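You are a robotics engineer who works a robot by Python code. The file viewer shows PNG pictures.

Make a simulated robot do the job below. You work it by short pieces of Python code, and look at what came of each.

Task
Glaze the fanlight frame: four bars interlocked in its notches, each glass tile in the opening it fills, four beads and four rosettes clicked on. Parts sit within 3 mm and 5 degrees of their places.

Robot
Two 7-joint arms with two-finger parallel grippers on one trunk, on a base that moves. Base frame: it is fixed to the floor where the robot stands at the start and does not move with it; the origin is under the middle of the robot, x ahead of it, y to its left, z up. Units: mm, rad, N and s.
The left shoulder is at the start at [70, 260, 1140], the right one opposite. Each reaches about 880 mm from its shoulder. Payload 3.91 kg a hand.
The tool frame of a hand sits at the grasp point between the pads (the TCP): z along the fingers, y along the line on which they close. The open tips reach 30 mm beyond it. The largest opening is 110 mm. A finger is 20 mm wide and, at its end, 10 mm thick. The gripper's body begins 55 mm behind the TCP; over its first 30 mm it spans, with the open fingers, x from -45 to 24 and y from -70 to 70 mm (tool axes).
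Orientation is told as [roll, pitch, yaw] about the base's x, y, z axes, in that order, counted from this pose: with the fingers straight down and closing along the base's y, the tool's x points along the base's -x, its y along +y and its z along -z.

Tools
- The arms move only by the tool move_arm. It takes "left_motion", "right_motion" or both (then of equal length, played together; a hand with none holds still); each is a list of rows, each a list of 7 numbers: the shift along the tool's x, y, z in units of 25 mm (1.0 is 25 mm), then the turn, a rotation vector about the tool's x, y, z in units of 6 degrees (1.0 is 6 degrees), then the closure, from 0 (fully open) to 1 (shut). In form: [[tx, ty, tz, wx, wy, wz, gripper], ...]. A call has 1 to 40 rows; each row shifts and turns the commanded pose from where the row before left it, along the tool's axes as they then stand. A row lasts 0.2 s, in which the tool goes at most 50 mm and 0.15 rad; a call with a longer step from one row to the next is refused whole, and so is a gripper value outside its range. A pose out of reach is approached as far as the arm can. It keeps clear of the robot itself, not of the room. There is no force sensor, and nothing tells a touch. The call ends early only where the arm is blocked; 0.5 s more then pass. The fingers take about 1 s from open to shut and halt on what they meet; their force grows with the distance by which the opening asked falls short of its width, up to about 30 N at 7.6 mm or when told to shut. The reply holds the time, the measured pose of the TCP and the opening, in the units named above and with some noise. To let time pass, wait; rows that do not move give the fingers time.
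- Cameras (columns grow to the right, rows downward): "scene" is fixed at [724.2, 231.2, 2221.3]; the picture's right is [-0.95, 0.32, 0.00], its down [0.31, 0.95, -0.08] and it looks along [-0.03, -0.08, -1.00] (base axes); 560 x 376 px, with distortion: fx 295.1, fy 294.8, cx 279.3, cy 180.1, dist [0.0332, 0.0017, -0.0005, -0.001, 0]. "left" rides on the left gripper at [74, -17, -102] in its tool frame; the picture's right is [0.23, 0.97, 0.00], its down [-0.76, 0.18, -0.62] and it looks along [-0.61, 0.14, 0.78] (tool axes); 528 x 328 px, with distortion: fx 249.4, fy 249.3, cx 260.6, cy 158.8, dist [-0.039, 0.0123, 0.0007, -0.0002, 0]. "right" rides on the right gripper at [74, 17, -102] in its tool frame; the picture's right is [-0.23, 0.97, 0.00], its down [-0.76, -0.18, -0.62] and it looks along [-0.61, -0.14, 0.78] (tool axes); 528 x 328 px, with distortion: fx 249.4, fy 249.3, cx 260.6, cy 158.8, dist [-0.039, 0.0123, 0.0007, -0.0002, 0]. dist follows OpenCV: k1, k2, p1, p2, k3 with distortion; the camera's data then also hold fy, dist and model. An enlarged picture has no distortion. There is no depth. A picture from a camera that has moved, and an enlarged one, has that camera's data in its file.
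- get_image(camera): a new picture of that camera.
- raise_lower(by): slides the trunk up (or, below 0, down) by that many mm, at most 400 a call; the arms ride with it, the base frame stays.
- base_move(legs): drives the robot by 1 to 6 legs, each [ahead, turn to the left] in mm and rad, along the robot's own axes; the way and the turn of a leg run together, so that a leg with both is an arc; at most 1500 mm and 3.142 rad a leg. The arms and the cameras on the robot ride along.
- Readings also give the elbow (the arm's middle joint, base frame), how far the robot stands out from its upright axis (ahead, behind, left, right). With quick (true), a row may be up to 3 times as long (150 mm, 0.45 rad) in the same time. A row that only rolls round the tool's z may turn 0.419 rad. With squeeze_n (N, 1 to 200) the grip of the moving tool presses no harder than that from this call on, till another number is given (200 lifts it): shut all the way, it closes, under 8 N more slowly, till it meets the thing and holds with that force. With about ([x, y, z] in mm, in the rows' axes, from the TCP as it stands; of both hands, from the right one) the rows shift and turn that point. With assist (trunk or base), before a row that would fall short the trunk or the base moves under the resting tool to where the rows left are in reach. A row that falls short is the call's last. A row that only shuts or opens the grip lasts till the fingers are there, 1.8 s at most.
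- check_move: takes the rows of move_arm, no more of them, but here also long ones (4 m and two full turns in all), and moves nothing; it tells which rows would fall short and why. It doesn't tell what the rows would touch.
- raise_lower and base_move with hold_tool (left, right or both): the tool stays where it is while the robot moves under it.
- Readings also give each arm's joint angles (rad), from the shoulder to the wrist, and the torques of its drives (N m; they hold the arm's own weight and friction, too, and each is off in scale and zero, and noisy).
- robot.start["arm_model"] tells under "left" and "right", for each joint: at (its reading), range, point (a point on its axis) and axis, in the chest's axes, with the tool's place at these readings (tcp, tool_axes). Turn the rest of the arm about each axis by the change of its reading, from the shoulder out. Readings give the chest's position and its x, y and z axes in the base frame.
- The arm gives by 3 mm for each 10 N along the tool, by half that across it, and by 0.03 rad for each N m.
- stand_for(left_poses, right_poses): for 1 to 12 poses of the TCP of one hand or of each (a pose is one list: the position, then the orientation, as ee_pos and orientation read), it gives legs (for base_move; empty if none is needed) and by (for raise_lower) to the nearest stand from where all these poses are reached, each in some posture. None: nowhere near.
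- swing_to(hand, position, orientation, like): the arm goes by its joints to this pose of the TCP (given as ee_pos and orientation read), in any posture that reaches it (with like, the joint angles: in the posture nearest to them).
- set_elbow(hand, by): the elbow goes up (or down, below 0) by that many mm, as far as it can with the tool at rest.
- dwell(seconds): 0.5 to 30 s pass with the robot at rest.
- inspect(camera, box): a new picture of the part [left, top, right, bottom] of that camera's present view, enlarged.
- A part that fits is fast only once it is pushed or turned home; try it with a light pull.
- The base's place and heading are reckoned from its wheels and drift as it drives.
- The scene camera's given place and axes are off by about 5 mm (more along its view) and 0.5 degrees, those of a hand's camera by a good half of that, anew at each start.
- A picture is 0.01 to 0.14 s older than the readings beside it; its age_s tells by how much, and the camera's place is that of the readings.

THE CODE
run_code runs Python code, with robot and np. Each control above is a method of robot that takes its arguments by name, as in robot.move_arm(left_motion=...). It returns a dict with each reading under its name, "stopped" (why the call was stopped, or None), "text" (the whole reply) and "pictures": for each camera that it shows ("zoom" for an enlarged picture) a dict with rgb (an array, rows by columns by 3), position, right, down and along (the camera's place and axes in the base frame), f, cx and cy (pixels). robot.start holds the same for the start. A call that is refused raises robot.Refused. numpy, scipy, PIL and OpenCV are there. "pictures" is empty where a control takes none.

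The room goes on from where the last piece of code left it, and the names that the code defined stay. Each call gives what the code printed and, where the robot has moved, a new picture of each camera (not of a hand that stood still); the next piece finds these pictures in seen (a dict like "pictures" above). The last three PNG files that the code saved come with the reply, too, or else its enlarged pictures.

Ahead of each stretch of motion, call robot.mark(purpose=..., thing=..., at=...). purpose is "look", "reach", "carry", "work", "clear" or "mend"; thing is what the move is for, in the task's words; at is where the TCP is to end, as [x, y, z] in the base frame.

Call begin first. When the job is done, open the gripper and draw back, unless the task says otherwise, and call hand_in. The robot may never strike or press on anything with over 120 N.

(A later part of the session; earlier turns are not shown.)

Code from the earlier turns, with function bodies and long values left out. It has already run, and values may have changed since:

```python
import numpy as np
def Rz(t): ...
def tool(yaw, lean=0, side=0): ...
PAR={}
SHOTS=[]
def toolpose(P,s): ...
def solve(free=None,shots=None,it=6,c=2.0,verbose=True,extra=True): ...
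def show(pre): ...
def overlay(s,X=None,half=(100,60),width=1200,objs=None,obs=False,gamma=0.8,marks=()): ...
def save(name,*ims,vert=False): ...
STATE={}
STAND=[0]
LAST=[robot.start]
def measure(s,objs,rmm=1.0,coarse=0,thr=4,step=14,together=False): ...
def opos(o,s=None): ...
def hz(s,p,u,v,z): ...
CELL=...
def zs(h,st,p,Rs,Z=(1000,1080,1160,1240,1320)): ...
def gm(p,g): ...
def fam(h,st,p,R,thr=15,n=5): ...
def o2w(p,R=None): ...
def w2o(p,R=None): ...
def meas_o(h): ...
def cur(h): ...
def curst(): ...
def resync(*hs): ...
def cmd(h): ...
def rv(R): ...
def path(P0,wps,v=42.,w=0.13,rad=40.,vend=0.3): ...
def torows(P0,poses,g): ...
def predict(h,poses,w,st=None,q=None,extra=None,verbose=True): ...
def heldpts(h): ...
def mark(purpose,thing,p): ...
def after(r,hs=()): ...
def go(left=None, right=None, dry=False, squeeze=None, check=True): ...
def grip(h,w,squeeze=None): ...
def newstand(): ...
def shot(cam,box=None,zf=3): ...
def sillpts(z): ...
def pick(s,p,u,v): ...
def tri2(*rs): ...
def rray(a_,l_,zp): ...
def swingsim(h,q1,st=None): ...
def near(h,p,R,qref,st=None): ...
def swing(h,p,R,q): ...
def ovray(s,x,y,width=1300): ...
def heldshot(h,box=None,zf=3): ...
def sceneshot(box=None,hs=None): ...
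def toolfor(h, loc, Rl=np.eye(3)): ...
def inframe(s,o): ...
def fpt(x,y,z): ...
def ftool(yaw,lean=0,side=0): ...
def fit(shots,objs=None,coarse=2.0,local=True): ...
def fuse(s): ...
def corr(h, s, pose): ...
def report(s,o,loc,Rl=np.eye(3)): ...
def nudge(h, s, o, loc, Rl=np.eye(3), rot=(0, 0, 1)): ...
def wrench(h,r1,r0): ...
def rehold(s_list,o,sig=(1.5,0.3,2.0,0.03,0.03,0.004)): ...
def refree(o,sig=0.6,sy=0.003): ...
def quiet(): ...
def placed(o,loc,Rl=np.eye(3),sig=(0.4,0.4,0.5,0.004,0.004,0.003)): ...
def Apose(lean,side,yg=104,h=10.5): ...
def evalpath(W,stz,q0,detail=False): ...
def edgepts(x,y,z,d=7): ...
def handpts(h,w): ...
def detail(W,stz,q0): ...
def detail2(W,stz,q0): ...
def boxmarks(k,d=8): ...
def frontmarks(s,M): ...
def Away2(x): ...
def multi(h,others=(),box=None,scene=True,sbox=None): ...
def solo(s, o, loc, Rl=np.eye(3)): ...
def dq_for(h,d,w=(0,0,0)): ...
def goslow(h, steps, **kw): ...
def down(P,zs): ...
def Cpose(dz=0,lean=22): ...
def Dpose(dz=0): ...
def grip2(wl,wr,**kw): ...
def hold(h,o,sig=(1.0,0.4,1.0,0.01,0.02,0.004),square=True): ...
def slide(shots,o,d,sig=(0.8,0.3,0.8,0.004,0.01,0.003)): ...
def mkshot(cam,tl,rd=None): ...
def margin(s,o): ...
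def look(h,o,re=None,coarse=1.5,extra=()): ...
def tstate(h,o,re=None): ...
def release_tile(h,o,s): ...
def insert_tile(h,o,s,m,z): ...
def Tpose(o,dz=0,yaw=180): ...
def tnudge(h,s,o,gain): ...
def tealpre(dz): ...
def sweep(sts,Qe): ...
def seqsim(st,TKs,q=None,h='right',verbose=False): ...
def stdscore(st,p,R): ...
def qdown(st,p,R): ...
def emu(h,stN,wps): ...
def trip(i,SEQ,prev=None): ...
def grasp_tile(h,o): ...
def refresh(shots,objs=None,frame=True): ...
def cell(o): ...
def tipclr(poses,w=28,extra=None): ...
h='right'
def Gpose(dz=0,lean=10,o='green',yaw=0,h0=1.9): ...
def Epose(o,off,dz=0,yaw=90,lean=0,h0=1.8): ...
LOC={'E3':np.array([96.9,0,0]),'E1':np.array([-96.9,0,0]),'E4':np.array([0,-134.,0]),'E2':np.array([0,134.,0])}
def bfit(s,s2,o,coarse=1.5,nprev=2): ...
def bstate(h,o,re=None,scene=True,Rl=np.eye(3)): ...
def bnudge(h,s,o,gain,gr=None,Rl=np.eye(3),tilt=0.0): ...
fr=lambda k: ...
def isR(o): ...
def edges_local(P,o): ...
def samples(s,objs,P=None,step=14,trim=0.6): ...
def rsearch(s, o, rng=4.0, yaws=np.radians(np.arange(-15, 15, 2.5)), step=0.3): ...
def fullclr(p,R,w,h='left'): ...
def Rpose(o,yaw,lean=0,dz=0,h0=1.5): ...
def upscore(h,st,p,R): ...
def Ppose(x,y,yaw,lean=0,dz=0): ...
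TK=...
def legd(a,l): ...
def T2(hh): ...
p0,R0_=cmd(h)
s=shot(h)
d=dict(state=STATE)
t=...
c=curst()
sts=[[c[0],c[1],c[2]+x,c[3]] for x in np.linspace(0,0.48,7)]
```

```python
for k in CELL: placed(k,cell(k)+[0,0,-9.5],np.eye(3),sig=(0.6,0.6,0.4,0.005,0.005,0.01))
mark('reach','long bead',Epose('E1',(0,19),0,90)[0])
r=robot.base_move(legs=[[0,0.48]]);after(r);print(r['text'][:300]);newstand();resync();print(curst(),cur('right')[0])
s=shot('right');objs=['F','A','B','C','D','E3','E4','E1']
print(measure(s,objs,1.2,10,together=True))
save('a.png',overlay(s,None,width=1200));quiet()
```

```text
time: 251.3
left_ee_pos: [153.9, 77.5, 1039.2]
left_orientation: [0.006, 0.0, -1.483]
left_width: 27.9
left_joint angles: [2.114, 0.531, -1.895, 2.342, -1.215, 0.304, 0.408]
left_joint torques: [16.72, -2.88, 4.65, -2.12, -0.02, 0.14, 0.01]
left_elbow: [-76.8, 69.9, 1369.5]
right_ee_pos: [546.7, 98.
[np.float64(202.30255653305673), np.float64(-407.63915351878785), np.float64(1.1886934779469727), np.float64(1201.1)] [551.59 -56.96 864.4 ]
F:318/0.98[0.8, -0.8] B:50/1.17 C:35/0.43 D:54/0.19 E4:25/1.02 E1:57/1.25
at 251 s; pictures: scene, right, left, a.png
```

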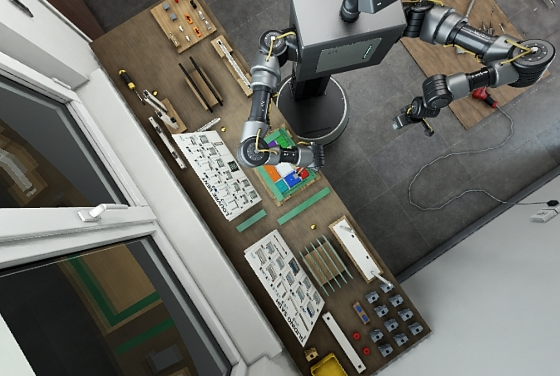

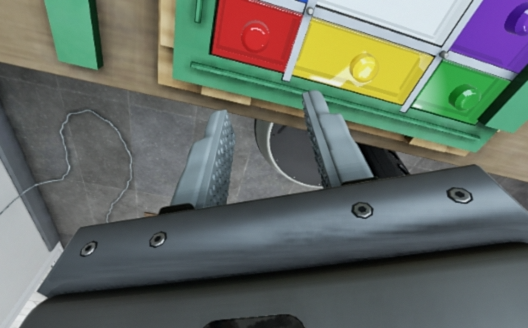

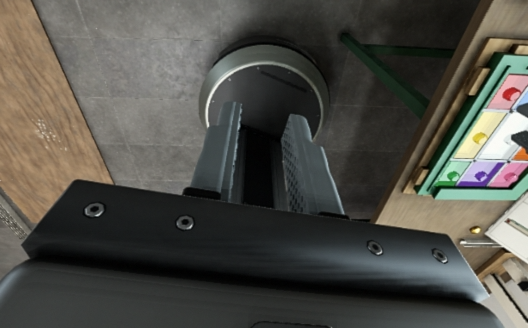

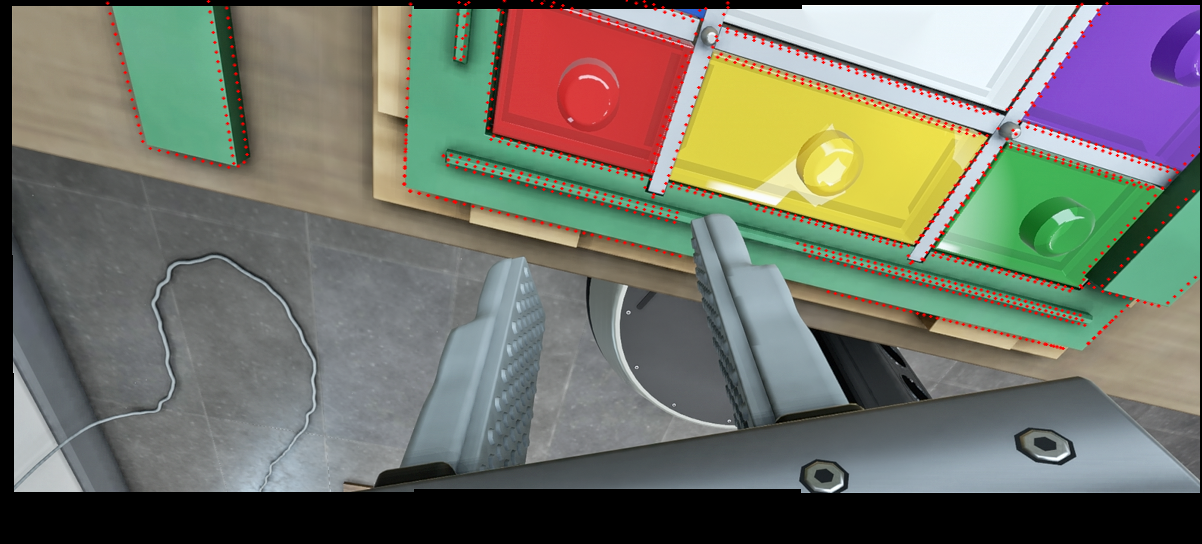

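```python
stk='st%d_'%STAND[0];fr=lambda k:k.startswith((stk,'sh%d_'%s['id']))
solve(free=fr,shots=[s],verbose=False,extra=False);print(measure(s,objs,0.9));solve(free=fr,shots=[s],verbose=False,extra=False);show((stk,'sh%d_'%s['id']))
o='E1';p0,R0_=cmd(h);Pg=Epose(o,(0,19),0,90,h0=2.6);print(Pg[0],fullclr(*Pg,46,'right'))
W=[(Pg[0]+[-8,-10,50],Pg[1],40),Pg];mv=dict(wps=W,v=42,w=46,vend=0.2)
PS=go(right=mv,dry=True);print(np.round([P[0] for P in PS['right']]))
r=go(right=mv)
s=shot(h);objs=['E1','F','E3']
for c in (3,0):
    m=measure(s,objs,0.9,c);solve(free=lambda k:k.startswith(('sh%d_'%s['id'],stk,'E1.')),verbose=False,it=3)
tp,tR=toolpose(PAR,s);p,R=opos(o);dd=R.T@(tp+tR[:,2]*30-p);print(m,'tips',dd,rv((R@tool(90)).T@tR)*1e3);show((stk,'sh%d_'%s['id'],'E1.'))
save('a.png',overlay(s,None,width=1200));quiet()
```

```text
F:322/0.14 B:49/0.02 C:36/0.17 D:54/0.06 E4:25/0.72 E1:56/0.08
st4_0=-2.27(0.46) st4_1=-1.63(0.46) st4_2=0.24(0.39) st4_3=0.0018(0.0007) st4_4=0.0006(0.0009) st4_5=-0.0038(0.0009) sh180_0=-0.00(0.45) sh180_1=0.00(0.45) sh180_2=0.10(0.38) sh180_3=0.0011(0.0006) sh180_4=0.0004(0.0007) sh180_5=-0.0000(0.0008)
[644.93  98.97 773.83] (99.8, 'lbase')
 right 8 rows; arm 80 trunk@7; hand 104 lbase@7; ikerr 0.1; jm 0.25; q [ 1.44  0.22 -2.04  0.9  -1.09  0.2   0.39]
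 check: every row is in reach
[[559. -44. 861.]
 [573. -19. 854.]
 [592.  13. 845.]
 [611.  46. 836.]
 [630.  77. 823.]
 [641.  94. 800.]
 [644.  97. 781.]
 [645.  99. 774.]]
 right 8 rows; arm 80 trunk@7; hand 104 lbase@7; ikerr 0.1; jm 0.25; q [ 1.44  0.22 -2.04  0.9  -1.09  0.2   0.39]
 t=253.2 right at [645.8 100.4 774.5] err [0.9 1.5 0.6] [-0.2  1.7 -0.7] w 46.3 q [ 1.43  0.22 -2.01  0.88 -1.11  0.18  0.36] clr 80 trunk
E1:71/0.07 F:136/0.17 tips [ 0.71 18.36  1.89] [-0.58 -1.99  0.74]
E1.a=663.92(0.06) E1.l=98.66(0.04) E1.y=1.5570(0.0004) E1.z=0.0000(0.0000) st4_0=-2.29(0.04) st4_1=-1.63(0.05) st4_2=0.15(0.09) st4_3=0.0014(0.0004) st4_4=0.0010(0.0008) st4_5=-0.0037(0.0003) sh181_0=0.19(0.17) sh181_1=-1.06(0.08) sh181_2=-0.92(0.15) sh181_3=0.0001(0.0008) sh181_4=0.0000(0.0008) sh181_5=0.0004(0.0007)
at 253 s; pictures: scene, right, a.png
```

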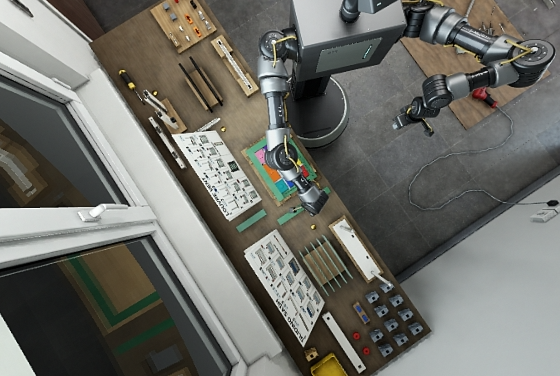

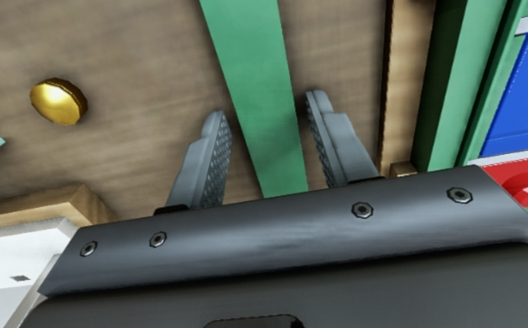

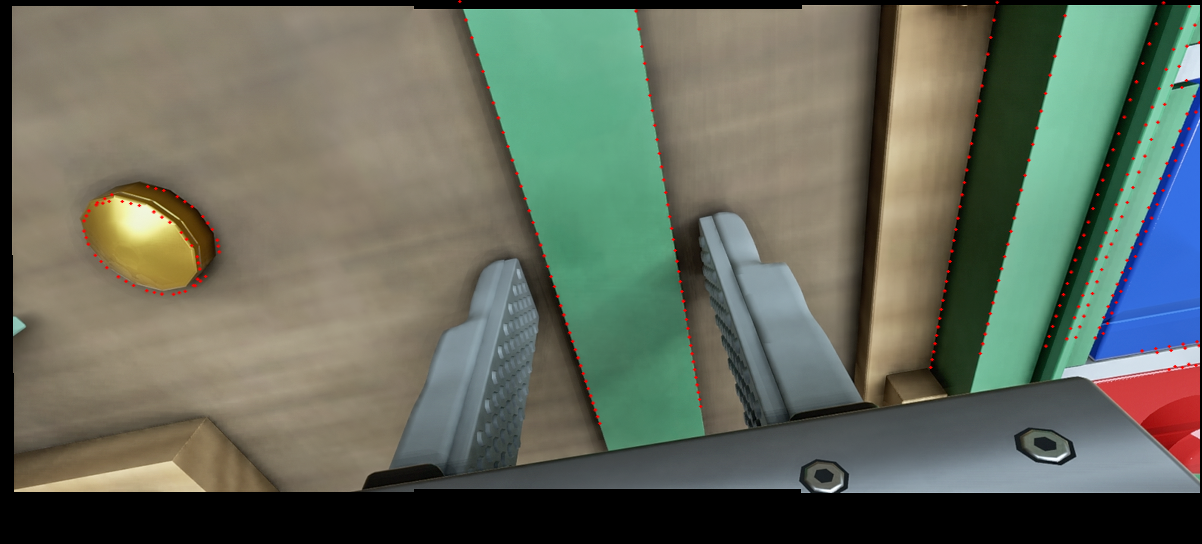

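```python
print(rsearch(s,'R1'));measure(s,['R1'],0.8,1);solve(free=lambda k:k.startswith('R1.'),shots=[s],verbose=False,extra=False);show('R1.')
r=grip(h,0);hold(h,o,(1.2,0.4,0.9,0.008,0.004,0.004));s=look(h,o,coarse=2);print();show(STATE[o][1]);print(STATE[o][2]);quiet()
k=STATE[o];STATE[o]=k[:3]+(k[3]@Rz(np.pi),)+k[4:]
p0,R0_=cmd(h);Pf=toolfor(h,LOC[o]+[-1.2,0,30]);print(Pf[0],Pf[1][:,0])
W=[(p0+[0,0,45],R0_,25),(np.array([610,0,862.]),tool(215),60),(Pf[0]+[0,8,25],Pf[1],25),Pf]
mv=dict(wps=W,v=45,om=0.14,tail=(-7,-13,-16,-16))
PS=go(right=mv,dry=True);c=tipclr(PS['right'],32,heldpts(h));print(c)
print([round(min((heldpts(h)@R.T+p)[:,2])) for p,R in PS['right']]);assert c[0]>20
```

```text
[ 2.45  1.1  -0.1  -0.13]
R1.a=684.09(0.08) R1.l=212.38(0.28) R1.y=-0.0708(0.0195) R1.z=-1.25(0.30)
 t=254.2 right at [645.7 100.6 774.2] err [0.8 1.7 0.5] [-0.2  1.7 -0.7] w 31.5 q [ 1.43  0.22 -2.01  0.87 -1.11  0.19  0.36] clr 80 trunk
 shot 182 F:119/0.13 E1:40/0.02 
h144E1_0=0.00(1.20) h144E1_1=-0.10(0.11) h144E1_2=-0.59(0.46) h144E1_3=0.0003(0.0078) h144E1_4=-0.0007(0.0039) h144E1_5=0.0030(0.0022)
[18.32  0.   32.92]
[ 543.03 -152.24  831.32] [ 0.01  1.   -0.  ]
 right 19 rows; arm 83 trunk@0; hand 28 SS@0; ikerr 0.0; jm 0.22; q [ 1.54  0.54 -2.09  2.24 -1.16 -0.34 -0.31]
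 check: every row is in reach
(28.3, 'SS', 0)
[758, 787, 799, 808, 817, 823, 826, 828, 827, 827, 826, 825, 823, 811, 799, 792, 786, 783, 783]
at 254 s; pictures: scene, right
```

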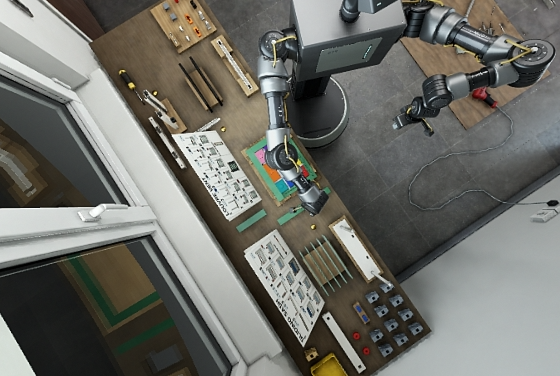

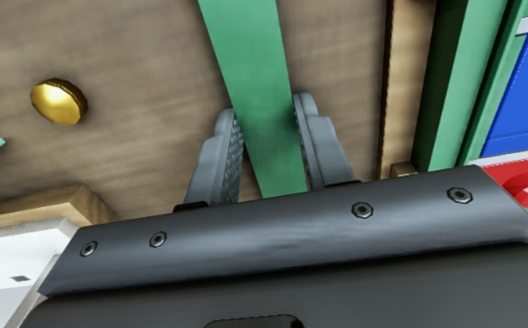

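```python
mark('carry','long bead',toolfor(h,LOC[o])[0]);r=go(right=mv)
s,e=bstate(h,o);solo(s['s2'],o,LOC[o]);show((STATE[o][1],'sh%d_'%s['id']))
save('a.png',overlay(s,fpt(-90,-19,0),(110,65),1100));save('b.png',overlay(s['s2'],fpt(-30,0,0),(200,200),900));quiet()
```

```text
right 19 rows; arm 83 trunk@0; hand 28 SS@0; ikerr 0.0; jm 0.22; q [ 1.54  0.54 -2.09  2.24 -1.16 -0.34 -0.31]
 t=258.2 right at [ 542.3 -151.5  815.6] err [-0.7  0.7  0.3] [ 3.8  4.2 -1.3] w 31.5 q [ 1.57  0.52 -2.13  2.25 -1.12 -0.34 -0.3 ] clr 122 trunk
  A:56/0.08 B:54/0.11 D:70/0.06 E1:40/0.02 E3:7/0.34 E1:14/0.19
   off [-0.47  0.1  13.68] rot [ 3.4  3.  -0.9] ends [[-0.6, 0.1, 13.17], [-0.34, 0.1, 14.18]]
   scene 184 [-0.51  0.12 13.68] yaw -0.4 sd 1.42 1.46 7.0
h144E1_0=0.18(0.24) h144E1_1=-0.07(0.09) h144E1_2=-0.69(0.35) h144E1_3=0.0005(0.0078) h144E1_4=-0.0009(0.0037) h144E1_5=0.0023(0.0015) sh183_0=1.25(0.08) sh183_1=-1.14(0.15) sh183_2=-1.16(0.18) sh183_3=-0.0002(0.0007) sh183_4=0.0007(0.0007) sh183_5=-0.0003(0.0006)
at 258 s; pictures: scene, right, a.png, b.png
```

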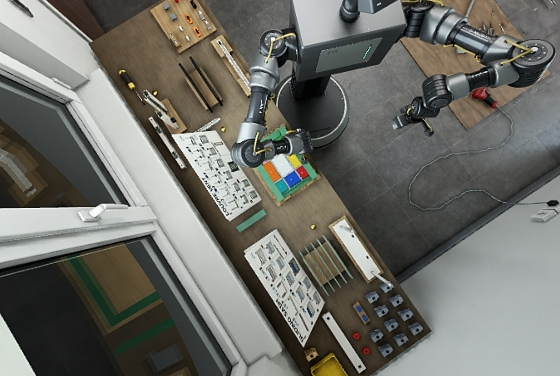

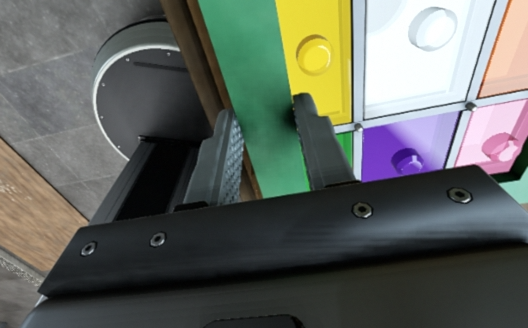

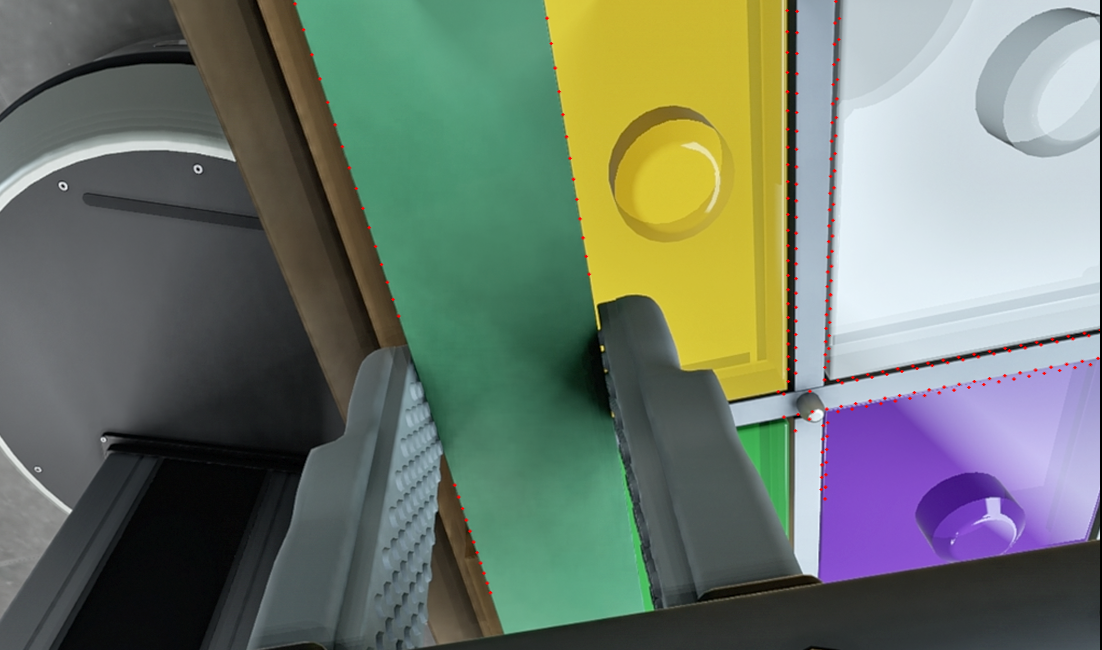

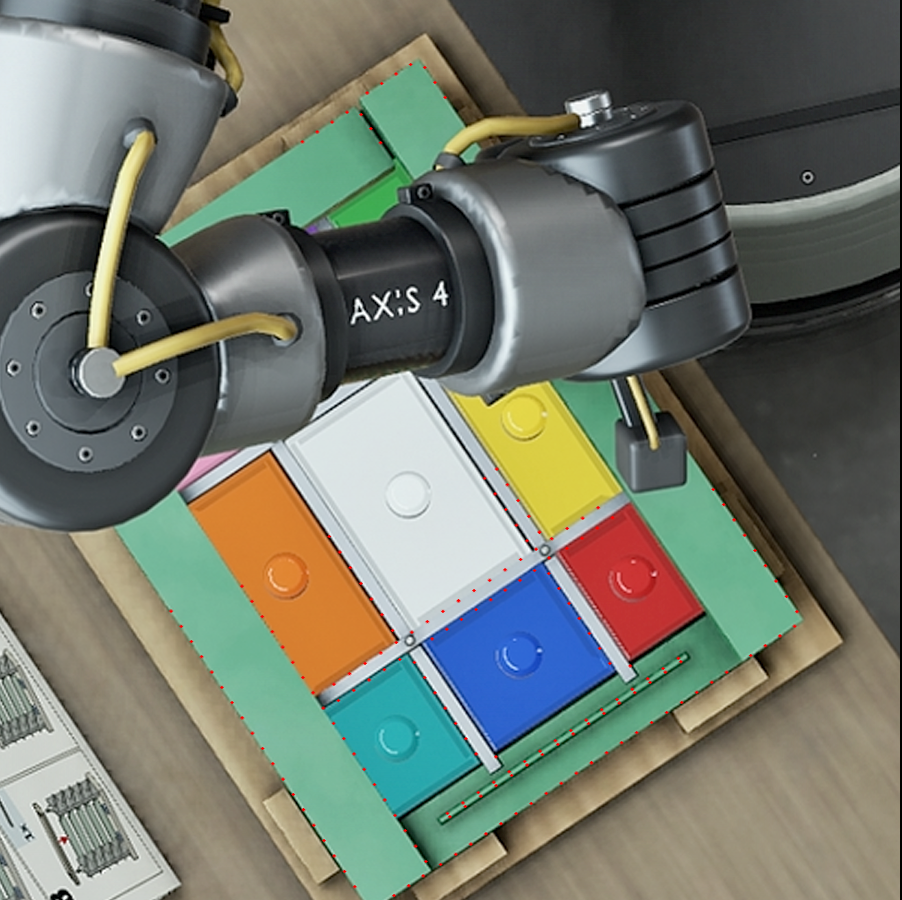

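```python
r0=LAST[0]
P=bnudge(h,s,o,0.3,gr=0.5,tilt=0.0);r=goslow(h,down(P,[12,9.5,7.5,6.8]));print(wrench(h,r,r0));s,e=bstate(h,o,(0.2,0.1,0.2,0.004,0.005,0.001));quiet()
```

```text
t=259.1 right at [ 543.9 -151.5  809.8] err [0.7 0.7 1.4] [ 3.8  2.2 -0.7] w 31.5 q [ 1.55  0.53 -2.13  2.23 -1.11 -0.35 -0.32] clr 122 trunk
(array([-0.8,  0.5, -0.4]), array([-0.12, -0.24, -0.08]))
  A:53/0.04 B:53/0.11 D:67/0.09 E1:39/0.02 E3:3/0.39 E1:14/0.24
   off [0.65 0.33 7.17] rot [3.4 2.  0.2] ends [[0.67, 0.33, 6.67], [0.62, 0.33, 7.68]]
at 259 s; pictures: scene, right
```

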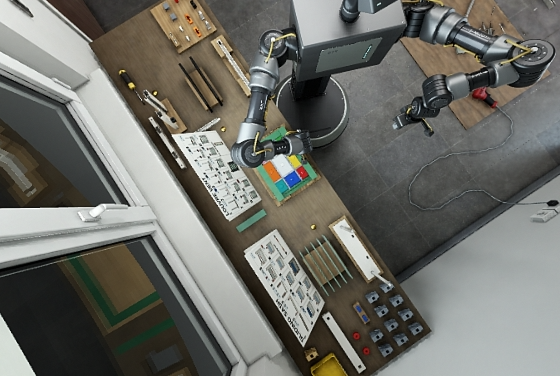

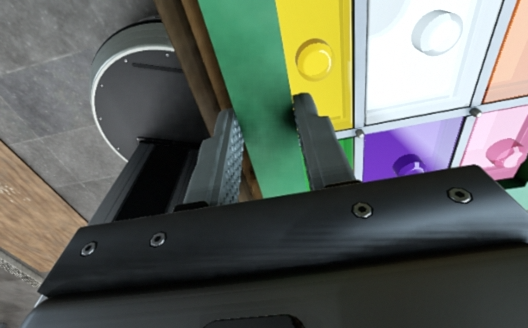

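```python
P=bnudge(h,s,o,0.65,gr=0.3,tilt=0.0);r=goslow(h,down(P,[6.2,4.8,3.4,2.4]));print(wrench(h,r,r0));s,e=bstate(h,o,(0.2,0.1,0.3,0.004,0.01,0.001));quiet()
```

```text
t=260.3 right at [ 543.7 -151.9  803.9] err [0.9 0.6 0.3] [ 3.8  2.2 -1.7] w 31.5 q [ 1.54  0.52 -2.13  2.22 -1.11 -0.36 -0.33] clr 122 trunk
(array([-0.1, -0.3,  0.7]), array([-0.13, -0.12, -0.06]))
  A:51/0.06 B:55/0.10 D:63/0.05 E1:40/0.02 E1:14/0.21
   off [-0.08  0.25  1.88] rot [ 3.3  2.6 -0.5] ends [[-0.16, 0.25, 1.38], [-0.0, 0.25, 2.38]]
at 260 s; pictures: scene, right
```

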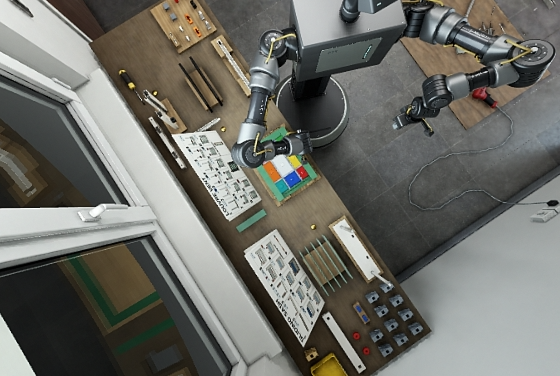

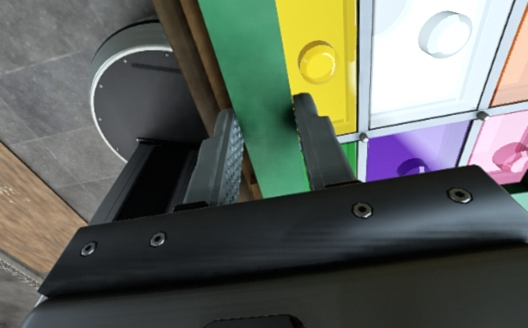

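```python
mark('work','long bead',toolfor(h,LOC[o])[0])
P=bnudge(h,s,o,0.3,tilt=0.0);r=goslow(h,down(P,[0.5,-1.5,-3.5,-5.3,-6]));print(wrench(h,r,r0));s,e=bstate(h,o,(0.15,0.1,0.5,0.004,0.015,0.002));z1=inframe(s,o)[0][2]
if z1<1.6:
    r=goslow(h,down(P,[-2.5,1,2.8,3.6]));print(wrench(h,r,r0));s,e=bstate(h,o,(0.15,0.1,0.5,0.004,0.015,0.002))
save('b.png',overlay(s['s2'],fpt(-30,0,0),(200,200),900));quiet()
```

```text
t=261.4 right at [ 543.4 -151.5  801.7] err [0.6 1.1 5.9] [ 2.8 -0.8 -2.8] w 31.5 q [ 1.53  0.52 -2.13  2.21 -1.11 -0.36 -0.34] clr 122 trunk
(array([ 4.8, -3.6, 18.9]), array([ 0.19,  0.36, -0.03]))
  A:50/0.08 B:54/0.10 D:63/0.05 E1:39/0.02 E1:14/0.16
   off [0.33 0.05 0.44] rot [ 2.3  0.4 -0.9] ends [[0.2, 0.05, 0.1], [0.47, 0.05, 0.79]]
 t=262.3 right at [ 543.4 -151.4  801.7] err [ 0.6  1.2 -3.7] [ 2.8 -0.8 -2.8] w 31.5 q [ 1.53  0.52 -2.13  2.22 -1.11 -0.36 -0.33] clr 122 trunk
(array([ 2.6, -0.3, -8. ]), array([0.07, 0.4 , 0.  ]))
  A:50/0.08 B:54/0.10 D:63/0.04 E1:39/0.02 E1:14/0.16
   off [0.34 0.06 0.52] rot [ 1.4  0.3 -0.7] ends [[0.23, 0.06, 0.32], [0.45, 0.06, 0.73]]
at 262 s; pictures: scene, b.png
```

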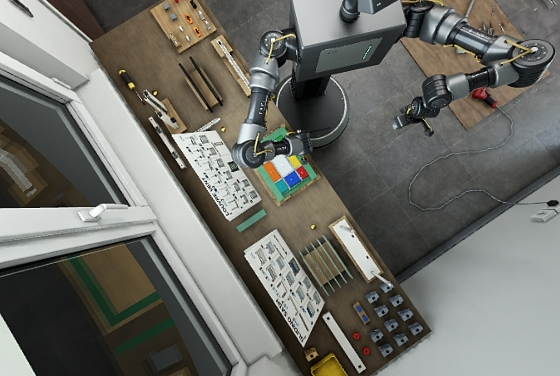

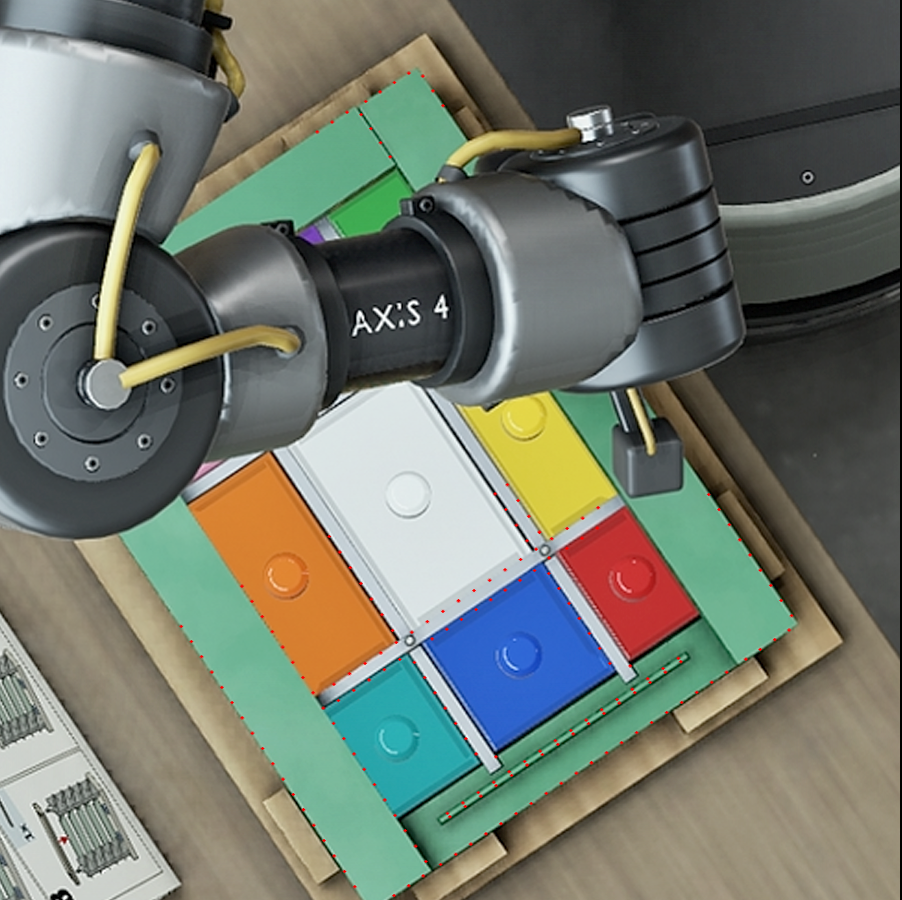

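```python
s2=sceneshot((225,185,290,245));LVe=np.array([[a,-44,745+(a-817)*(1006-745)/(969-817)] for a in range(817,970,8)]);SSe=np.array([[a,114,745+(a-841)*1.71] for a in range(841,994,8)])
print(measure(s2,['E2'],1.2,2))
save('b.png',overlay(s2,[890,10,760],(150,130),900,objs=['E2'],marks=[LVe,SSe]));quiet()
Pg0=Epose('E2',(-39,0),0,180,-35,h0=7.3);print(Pg0[0],fullclr(*Pg0,44,'right'))
p0,R0_=cmd(h);Pg=Epose('E2',(-49,0),28,180,-35,h0=7.3)
W=[(p0+[0,0,42],R0_,25),(np.array([700,-50,860.]),tool(215,-20),70),(Pg[0]+[-35,0,35],Pg[1],30),Pg]
mv=dict(wps=W,v=45,om=0.14,w=44,wfrom=1.2)
PS=go(right=mv,dry=True);print([fullclr(*P,44,'right') for P in PS['right']][-8:])
```

```text
E2:31/0.14[-0.0, -0.0]
[863.05  13.85 773.11] (11.5, 'LV')
 right 16 rows; arm 96 LV@15; hand 20 LV@14; ikerr 0.0; jm 0.19; q [ 1.5   0.46 -2.21  1.11 -1.16 -0.35  0.39]
 check: every row is in reach
[(110.8, 'LV'), (91.5, 'LV'), (71.5, 'LV'), (51.3, 'LV'), (34.1, 'LV'), (23.9, 'LV'), (18.0, 'LV'), (18.1, 'LV')]
at 262 s; pictures: scene, b.png
```

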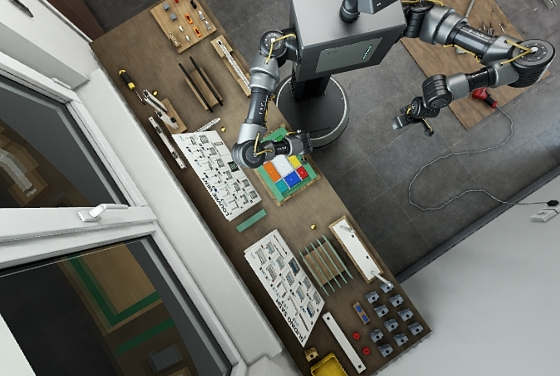

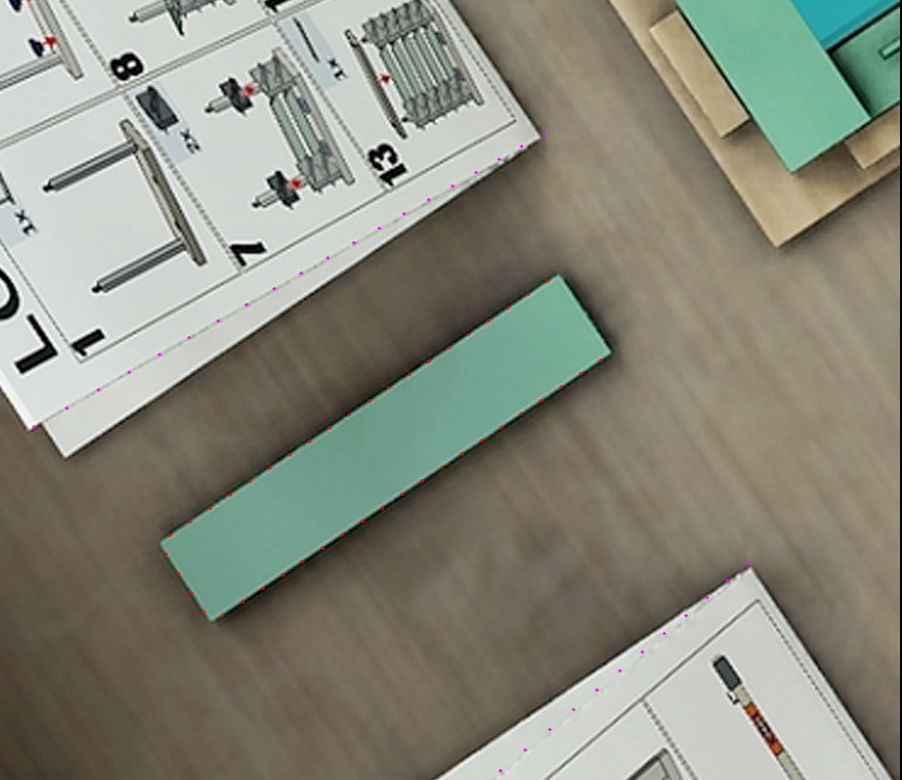

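```python
s=[x for x in SHOTS if x['cam']=='right'][-1];t,R=inframe(s,'E1');mark('clear','long bead',cur(h)[0]+[0,0,45]);r=grip(h,42);placed('E1',[t[0],t[1],0.6],np.eye(3),sig=(0.4,0.4,0.5,0.004,0.004,0.003))
mark('reach','short bead',Pg0[0]);r=go(right=mv)
o='E2';s=shot('right');objs=['E2']
print(measure(s,objs,0.9,4))
fr=lambda k:k.startswith(('sh%d_'%s['id'],'E2.'))
solve(free=fr,verbose=False,it=3);print(measure(s,objs,0.9));solve(free=fr,verbose=False,it=3)
show(('sh%d_'%s['id'],'E2.'))
tp,tR=toolpose(PAR,s);p,R=opos(o);dd=R.T@(tp+tR[:,2]*30-p);print('tips',dd,rv((R@tool(180,-35)).T@tR)*1e3)
save('a.png',overlay(s,None,width=1300,marks=[LVe,SSe]));quiet()
```

```text
t=263.1 right at [ 543.1 -150.9  804.7] err [ 0.3  1.7 -0.7] [ 2.8 -0.8 -2.8] w 41.5 q [ 1.54  0.52 -2.13  2.22 -1.11 -0.36 -0.32] clr 122 trunk
 right 16 rows; arm 96 LV@15; hand 20 LV@14; ikerr 0.0; jm 0.19; q [ 1.5   0.46 -2.21  1.11 -1.16 -0.35  0.39]
 t=266.8 right at [852.5  15.4 800.3] err [-0.6  1.5 -0.9] [ 1.4  0.9 -2.1] w 43.5 q [ 1.49  0.45 -2.21  1.1  -1.15 -0.35  0.38] clr 96 LV
E2:78/0.22[0.0, 0.8]
E2:80/0.07
E2.a=919.23(0.06) E2.l=13.45(0.06) E2.y=-0.0076(0.0012) E2.z=0.0000(0.0000) sh194_0=0.82(0.13) sh194_1=-0.20(0.11) sh194_2=0.14(0.39) sh194_3=-0.0000(0.0008) sh194_4=-0.0002(0.0008) sh194_5=0.0001(0.0008)
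tips [-48.05   1.64  34.82] [ 0.03 -0.58  1.48]
at 267 s; pictures: scene, right, a.png
```

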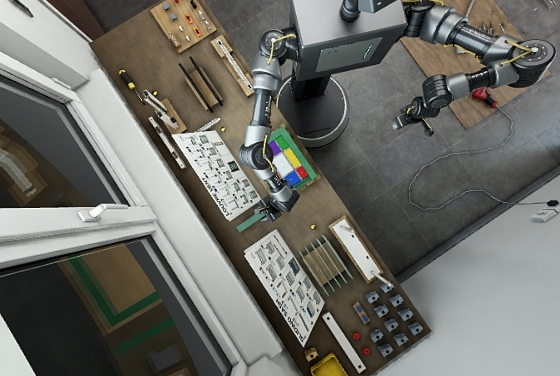

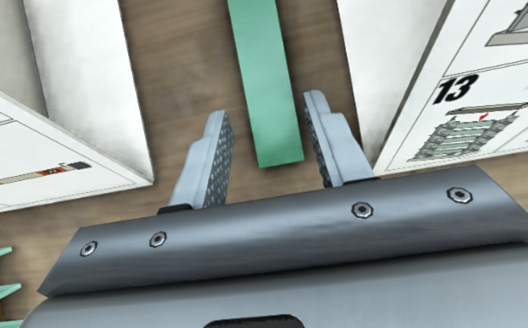

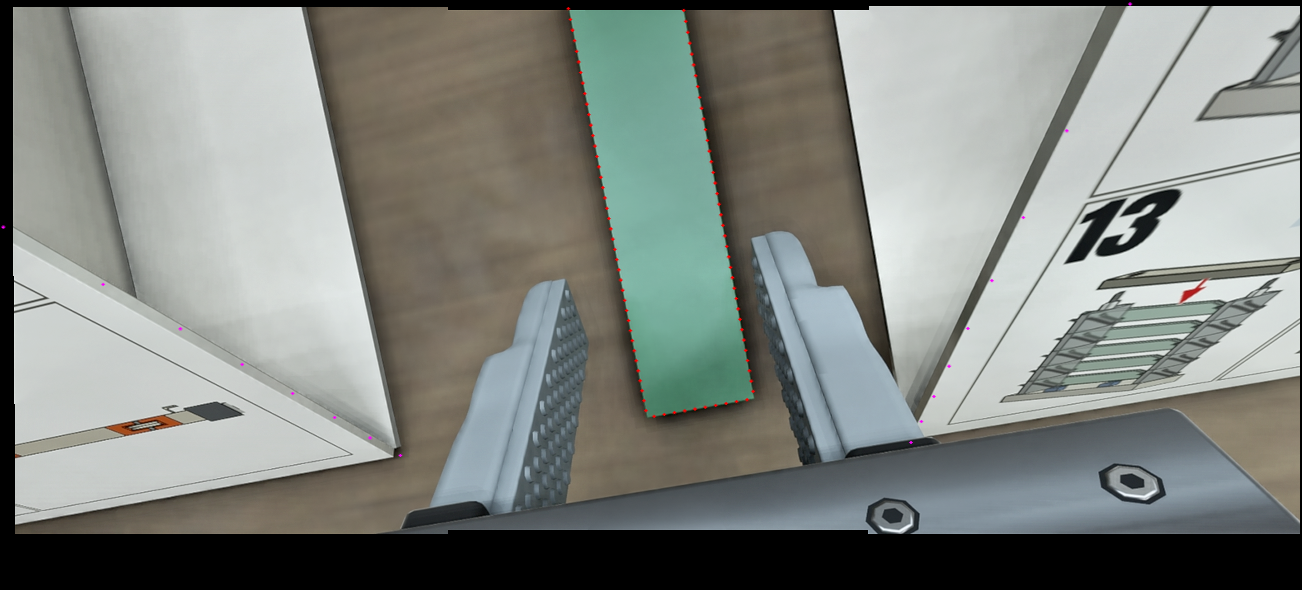

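```python
P=corr(h,s,Epose(o,(-39,0.4),0,180,-35,h0=7.3));print(P[0]-cmd(h)[0])
r=go(right=dict(wps=[P],v=18),check=False)
s=shot(h)
for c in (2.5,0):
    m=measure(s,[o],0.9,c);solve(free=lambda k:k.startswith(('sh%d_'%s['id'],)),verbose=False,it=3)
tp,tR=toolpose(PAR,s);p,R=opos(o);dd=R.T@(tp+tR[:,2]*30-p);print(m,'tips',dd,rv((R@tool(180,-35)).T@tR)*1e3);quiet()
if abs(dd[1])<3.5 and 5<dd[2]<8.2:
    r=grip(h,0);hold(h,o,(1.0,0.4,1.0,0.008,0.004,0.004));s=look(h,o,coarse=2);print();show(STATE[o][1]);print(STATE[o][2])
save('a.png',overlay(s,None,width=1200));quiet()
```

```text
[  9.02  -1.31 -27.53]
 t=268.1 right at [861.6  15.1 772.7] err [-0.4  2.5 -0.8] [ 2.3  1.4 -1.3] w 43.5 q [ 1.42  0.45 -2.16  1.01 -1.11 -0.37  0.31] clr 75 LV
E2:71/0.06 tips [-40.03   0.16   7.5 ] [ 0.98 -1.02  0.36]
 t=269.0 right at [862.8  14.3 774.3] err [0.7 1.7 0.8] [ 0.7  1.5 -2.4] w 31.0 q [ 1.42  0.45 -2.16  1.01 -1.11 -0.37  0.3 ] clr 75 LV
 shot 196 E2:48/0.02 
h153E2_0=-0.23(0.39) h153E2_1=0.08(0.10) h153E2_2=-0.18(0.39) h153E2_3=-0.0041(0.0054) h153E2_4=-0.0004(0.0039) h153E2_5=0.0016(0.0034)
[27.32  0.   59.49]
at 269 s; pictures: scene, right, a.png
```

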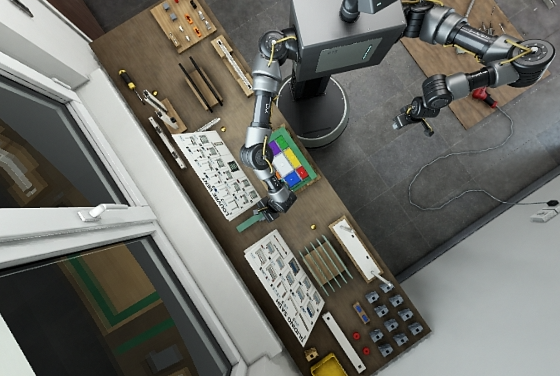

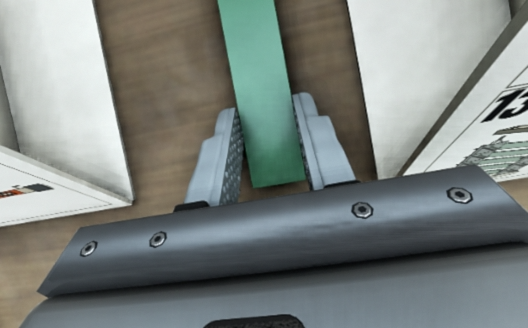

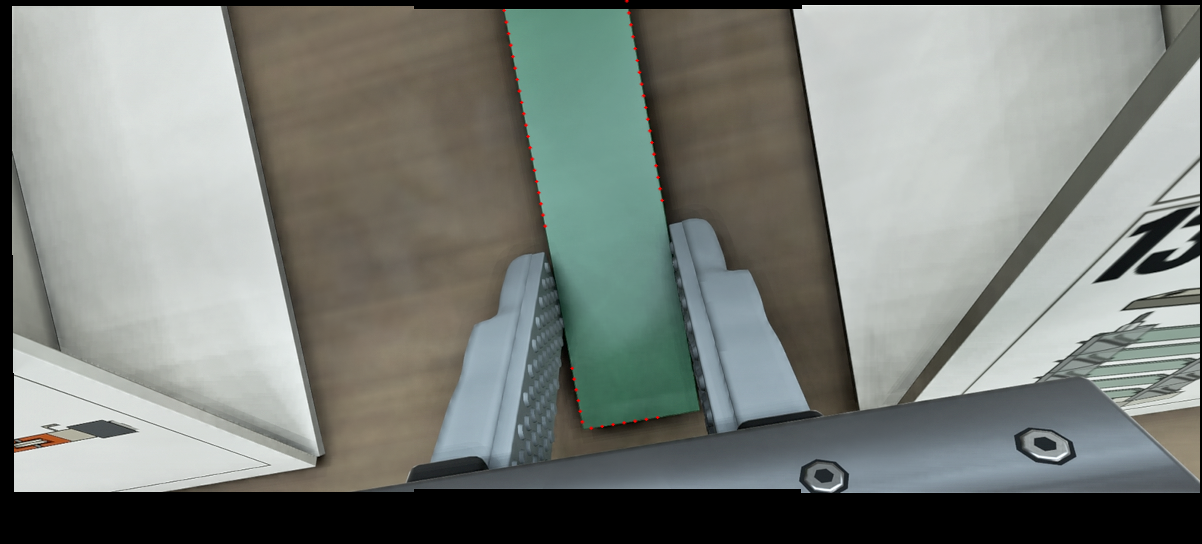

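```python
p0,R0_=cmd(h);Pf=toolfor(h,LOC[o]+[0,0,30]);print(Pf[0])
W=[(p0+[-6,0,30],R0_,20),(np.array([800,14,845.]),R0_,50),(Pf[0]+[15,0,16],Pf[1],25),Pf]
mv=dict(wps=W,v=38,om=0.14,tail=(-7,-12,-15,-15))
PS=go(right=mv,dry=True);print(tipclr(PS['right'],32,heldpts(h)),min(fullclr(*P,32,'right') for P in PS['right']))
mark('carry','short bead',toolfor(h,LOC[o])[0]);r=go(right=mv)
s,e=bstate(h,o,(0.3,0.1,0.3,0.006,0.015,0.003));solo(s['s2'],o,LOC[o]);show((STATE[o][1],'sh%d_'%s['id']))
save('a.png',overlay(s,fpt(-25,125,0),(110,70),1100));save('b.png',overlay(s['s2'],fpt(0,60,0),(170,170),900));quiet()
```

```text
[586.08  -0.55 832.04]
 right 15 rows; arm 50 trunk@13; hand 23 LV@0; ikerr 0.1; jm 0.06; q [ 1.62 -0.03 -2.34  1.6  -1.38 -0.16  1.28]
 check: every row is in reach
(29.8, 'LV', 1) (21.9, 'LV')
 right 15 rows; arm 50 trunk@13; hand 23 LV@0; ikerr 0.1; jm 0.06; q [ 1.62 -0.03 -2.34  1.6  -1.38 -0.16  1.28]
 t=272.1 right at [585.6   0.5 817.1] err [-0.5  1.   0.1] [-0.3  1.4 -1.5] w 31.0 q [ 1.65 -0.06 -2.41  1.61 -1.31 -0.12  1.3 ] clr 46 trunk
  A:10/0.03 B:70/0.02 C:68/0.16 E1:62/0.11 E2:44/0.06 E2:22/0.12
   off [ 0.22 -0.19 13.89] rot [ 0.5  2.5 -1.3] ends [[0.22, -0.08, 14.09], [0.22, -0.29, 13.69]]
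   scene 198 [ 0.22 -0.21 13.89] yaw -0.9 sd 1.50 1.42 7.4
sh197_0=1.44(0.08) sh197_1=-0.41(0.09) sh197_2=-1.10(0.18) sh197_3=0.0002(0.0008) sh197_4=-0.0001(0.0008) sh197_5=0.0006(0.0006) h154E21865_0=-0.04(0.20) h154E21865_1=0.0440(0.0642) h154E21865_2=-0.01(0.20) h154E21865_3=0.0007(0.0041) h154E21865_4=-0.0015(0.0101) h154E21865_5=0.0004(0.0025)
at 272 s; pictures: scene, right, a.png, b.png
```

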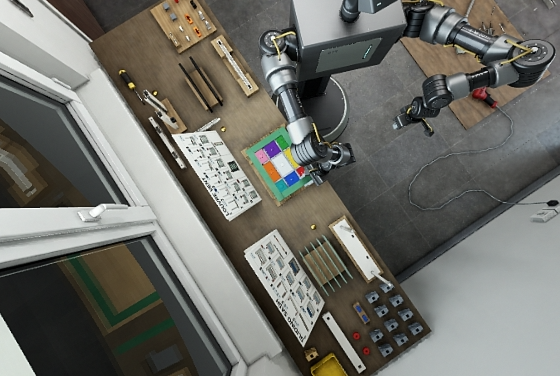

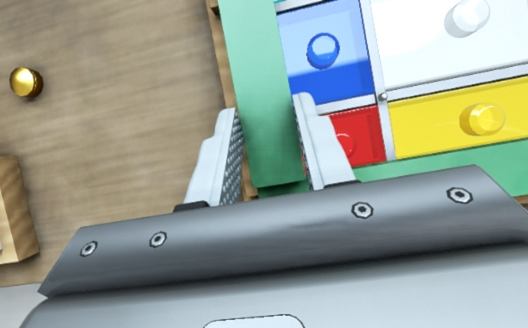

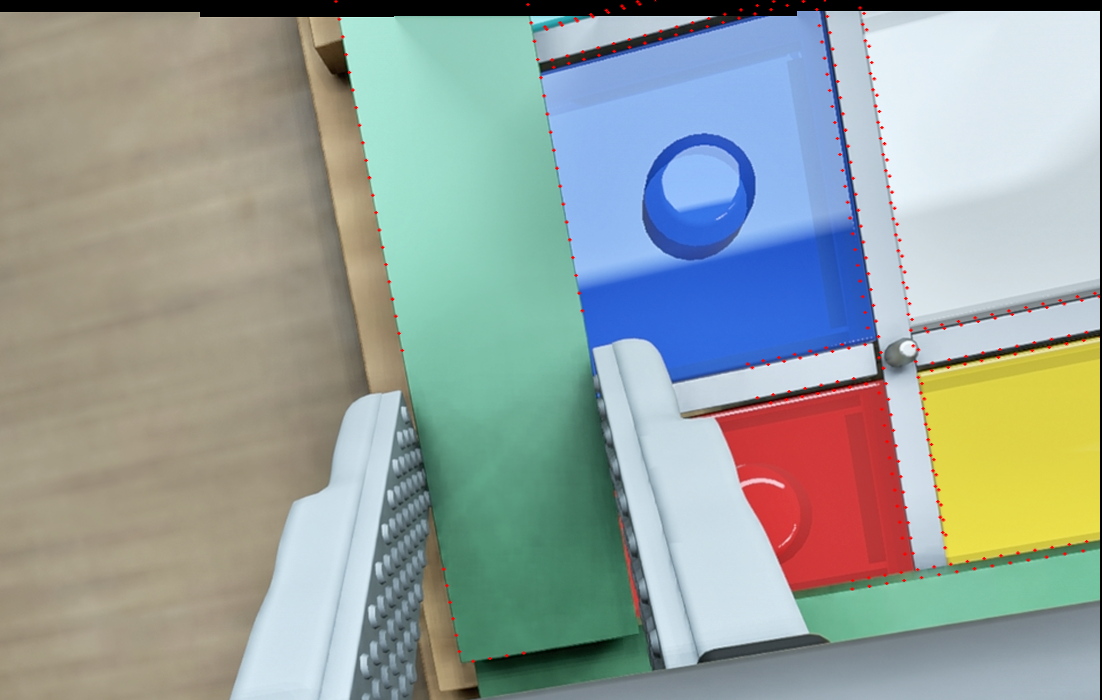

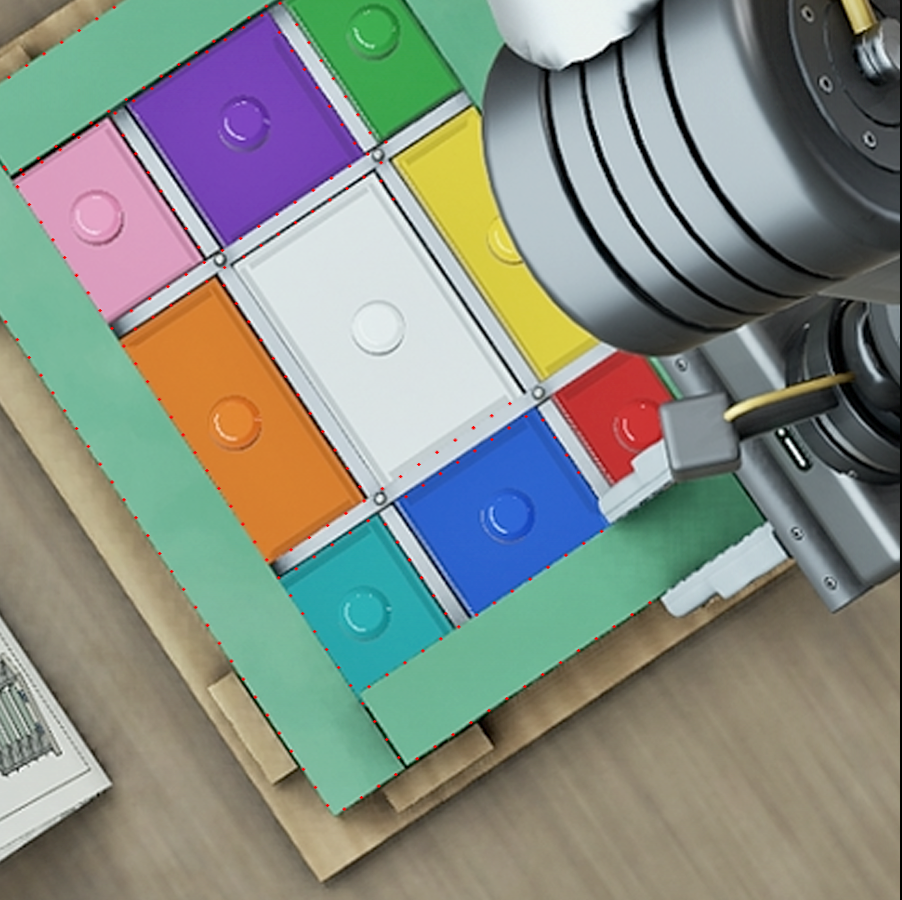

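```python
LOC['E2']=np.array([0.12,134.,0]);r0=LAST[0]
P=bnudge(h,s,o,0.3,tilt=0.0);r=goslow(h,down(P,[12.8,11.9]));s,e=bstate(h,o);quiet()
```

```text
t=272.8 right at [585.6   1.5 816. ] err [-0.4  2.   1. ] [-0.3  1.4 -1.9] w 31.0 q [ 1.65 -0.06 -2.41  1.6  -1.31 -0.13  1.3 ] clr 46 trunk
  A:8/0.20 B:70/0.34 C:67/0.10 E1:57/0.76 E2:44/0.05 E2:18/0.56
   off [ 0.21  0.44 12.62] rot [ 0.   1.5 -2. ] ends [[0.21, 0.6, 12.75], [0.21, 0.28, 12.5]]
at 273 s; pictures: scene
```

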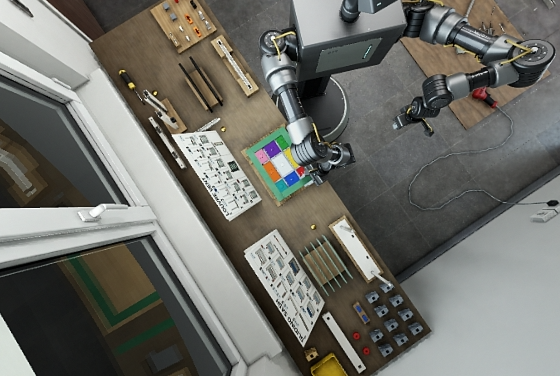

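```python
bad=[x for x in SHOTS[-2:]]
for x in bad: x['obs']={}
s,e=bstate(h,o);show('sh%d_'%s['id']);solo(s['s2'],o,LOC[o])
save('a.png',overlay(s,fpt(-45,125,0),(70,50),1100,obs=False));save('b.png',overlay(s['s2'],fpt(80,134,15),(35,35),600));quiet()
```

```text
A:8/0.20 B:70/0.34 C:67/0.10 E1:57/0.76 E2:44/0.05 E2:18/0.56
   off [ 0.21  0.44 12.64] rot [ 0.   1.5 -2. ] ends [[0.21, 0.6, 12.76], [0.21, 0.28, 12.52]]
sh201_0=1.68(0.09) sh201_1=-0.39(0.10) sh201_2=-0.93(0.22) sh201_3=0.0001(0.0008) sh201_4=0.0001(0.0008) sh201_5=0.0004(0.0006)
   scene 202 [ 0.21  0.28 12.64] yaw -1.9 sd 2.00 1.42 7.7
at 273 s; pictures: a.png, b.png
```

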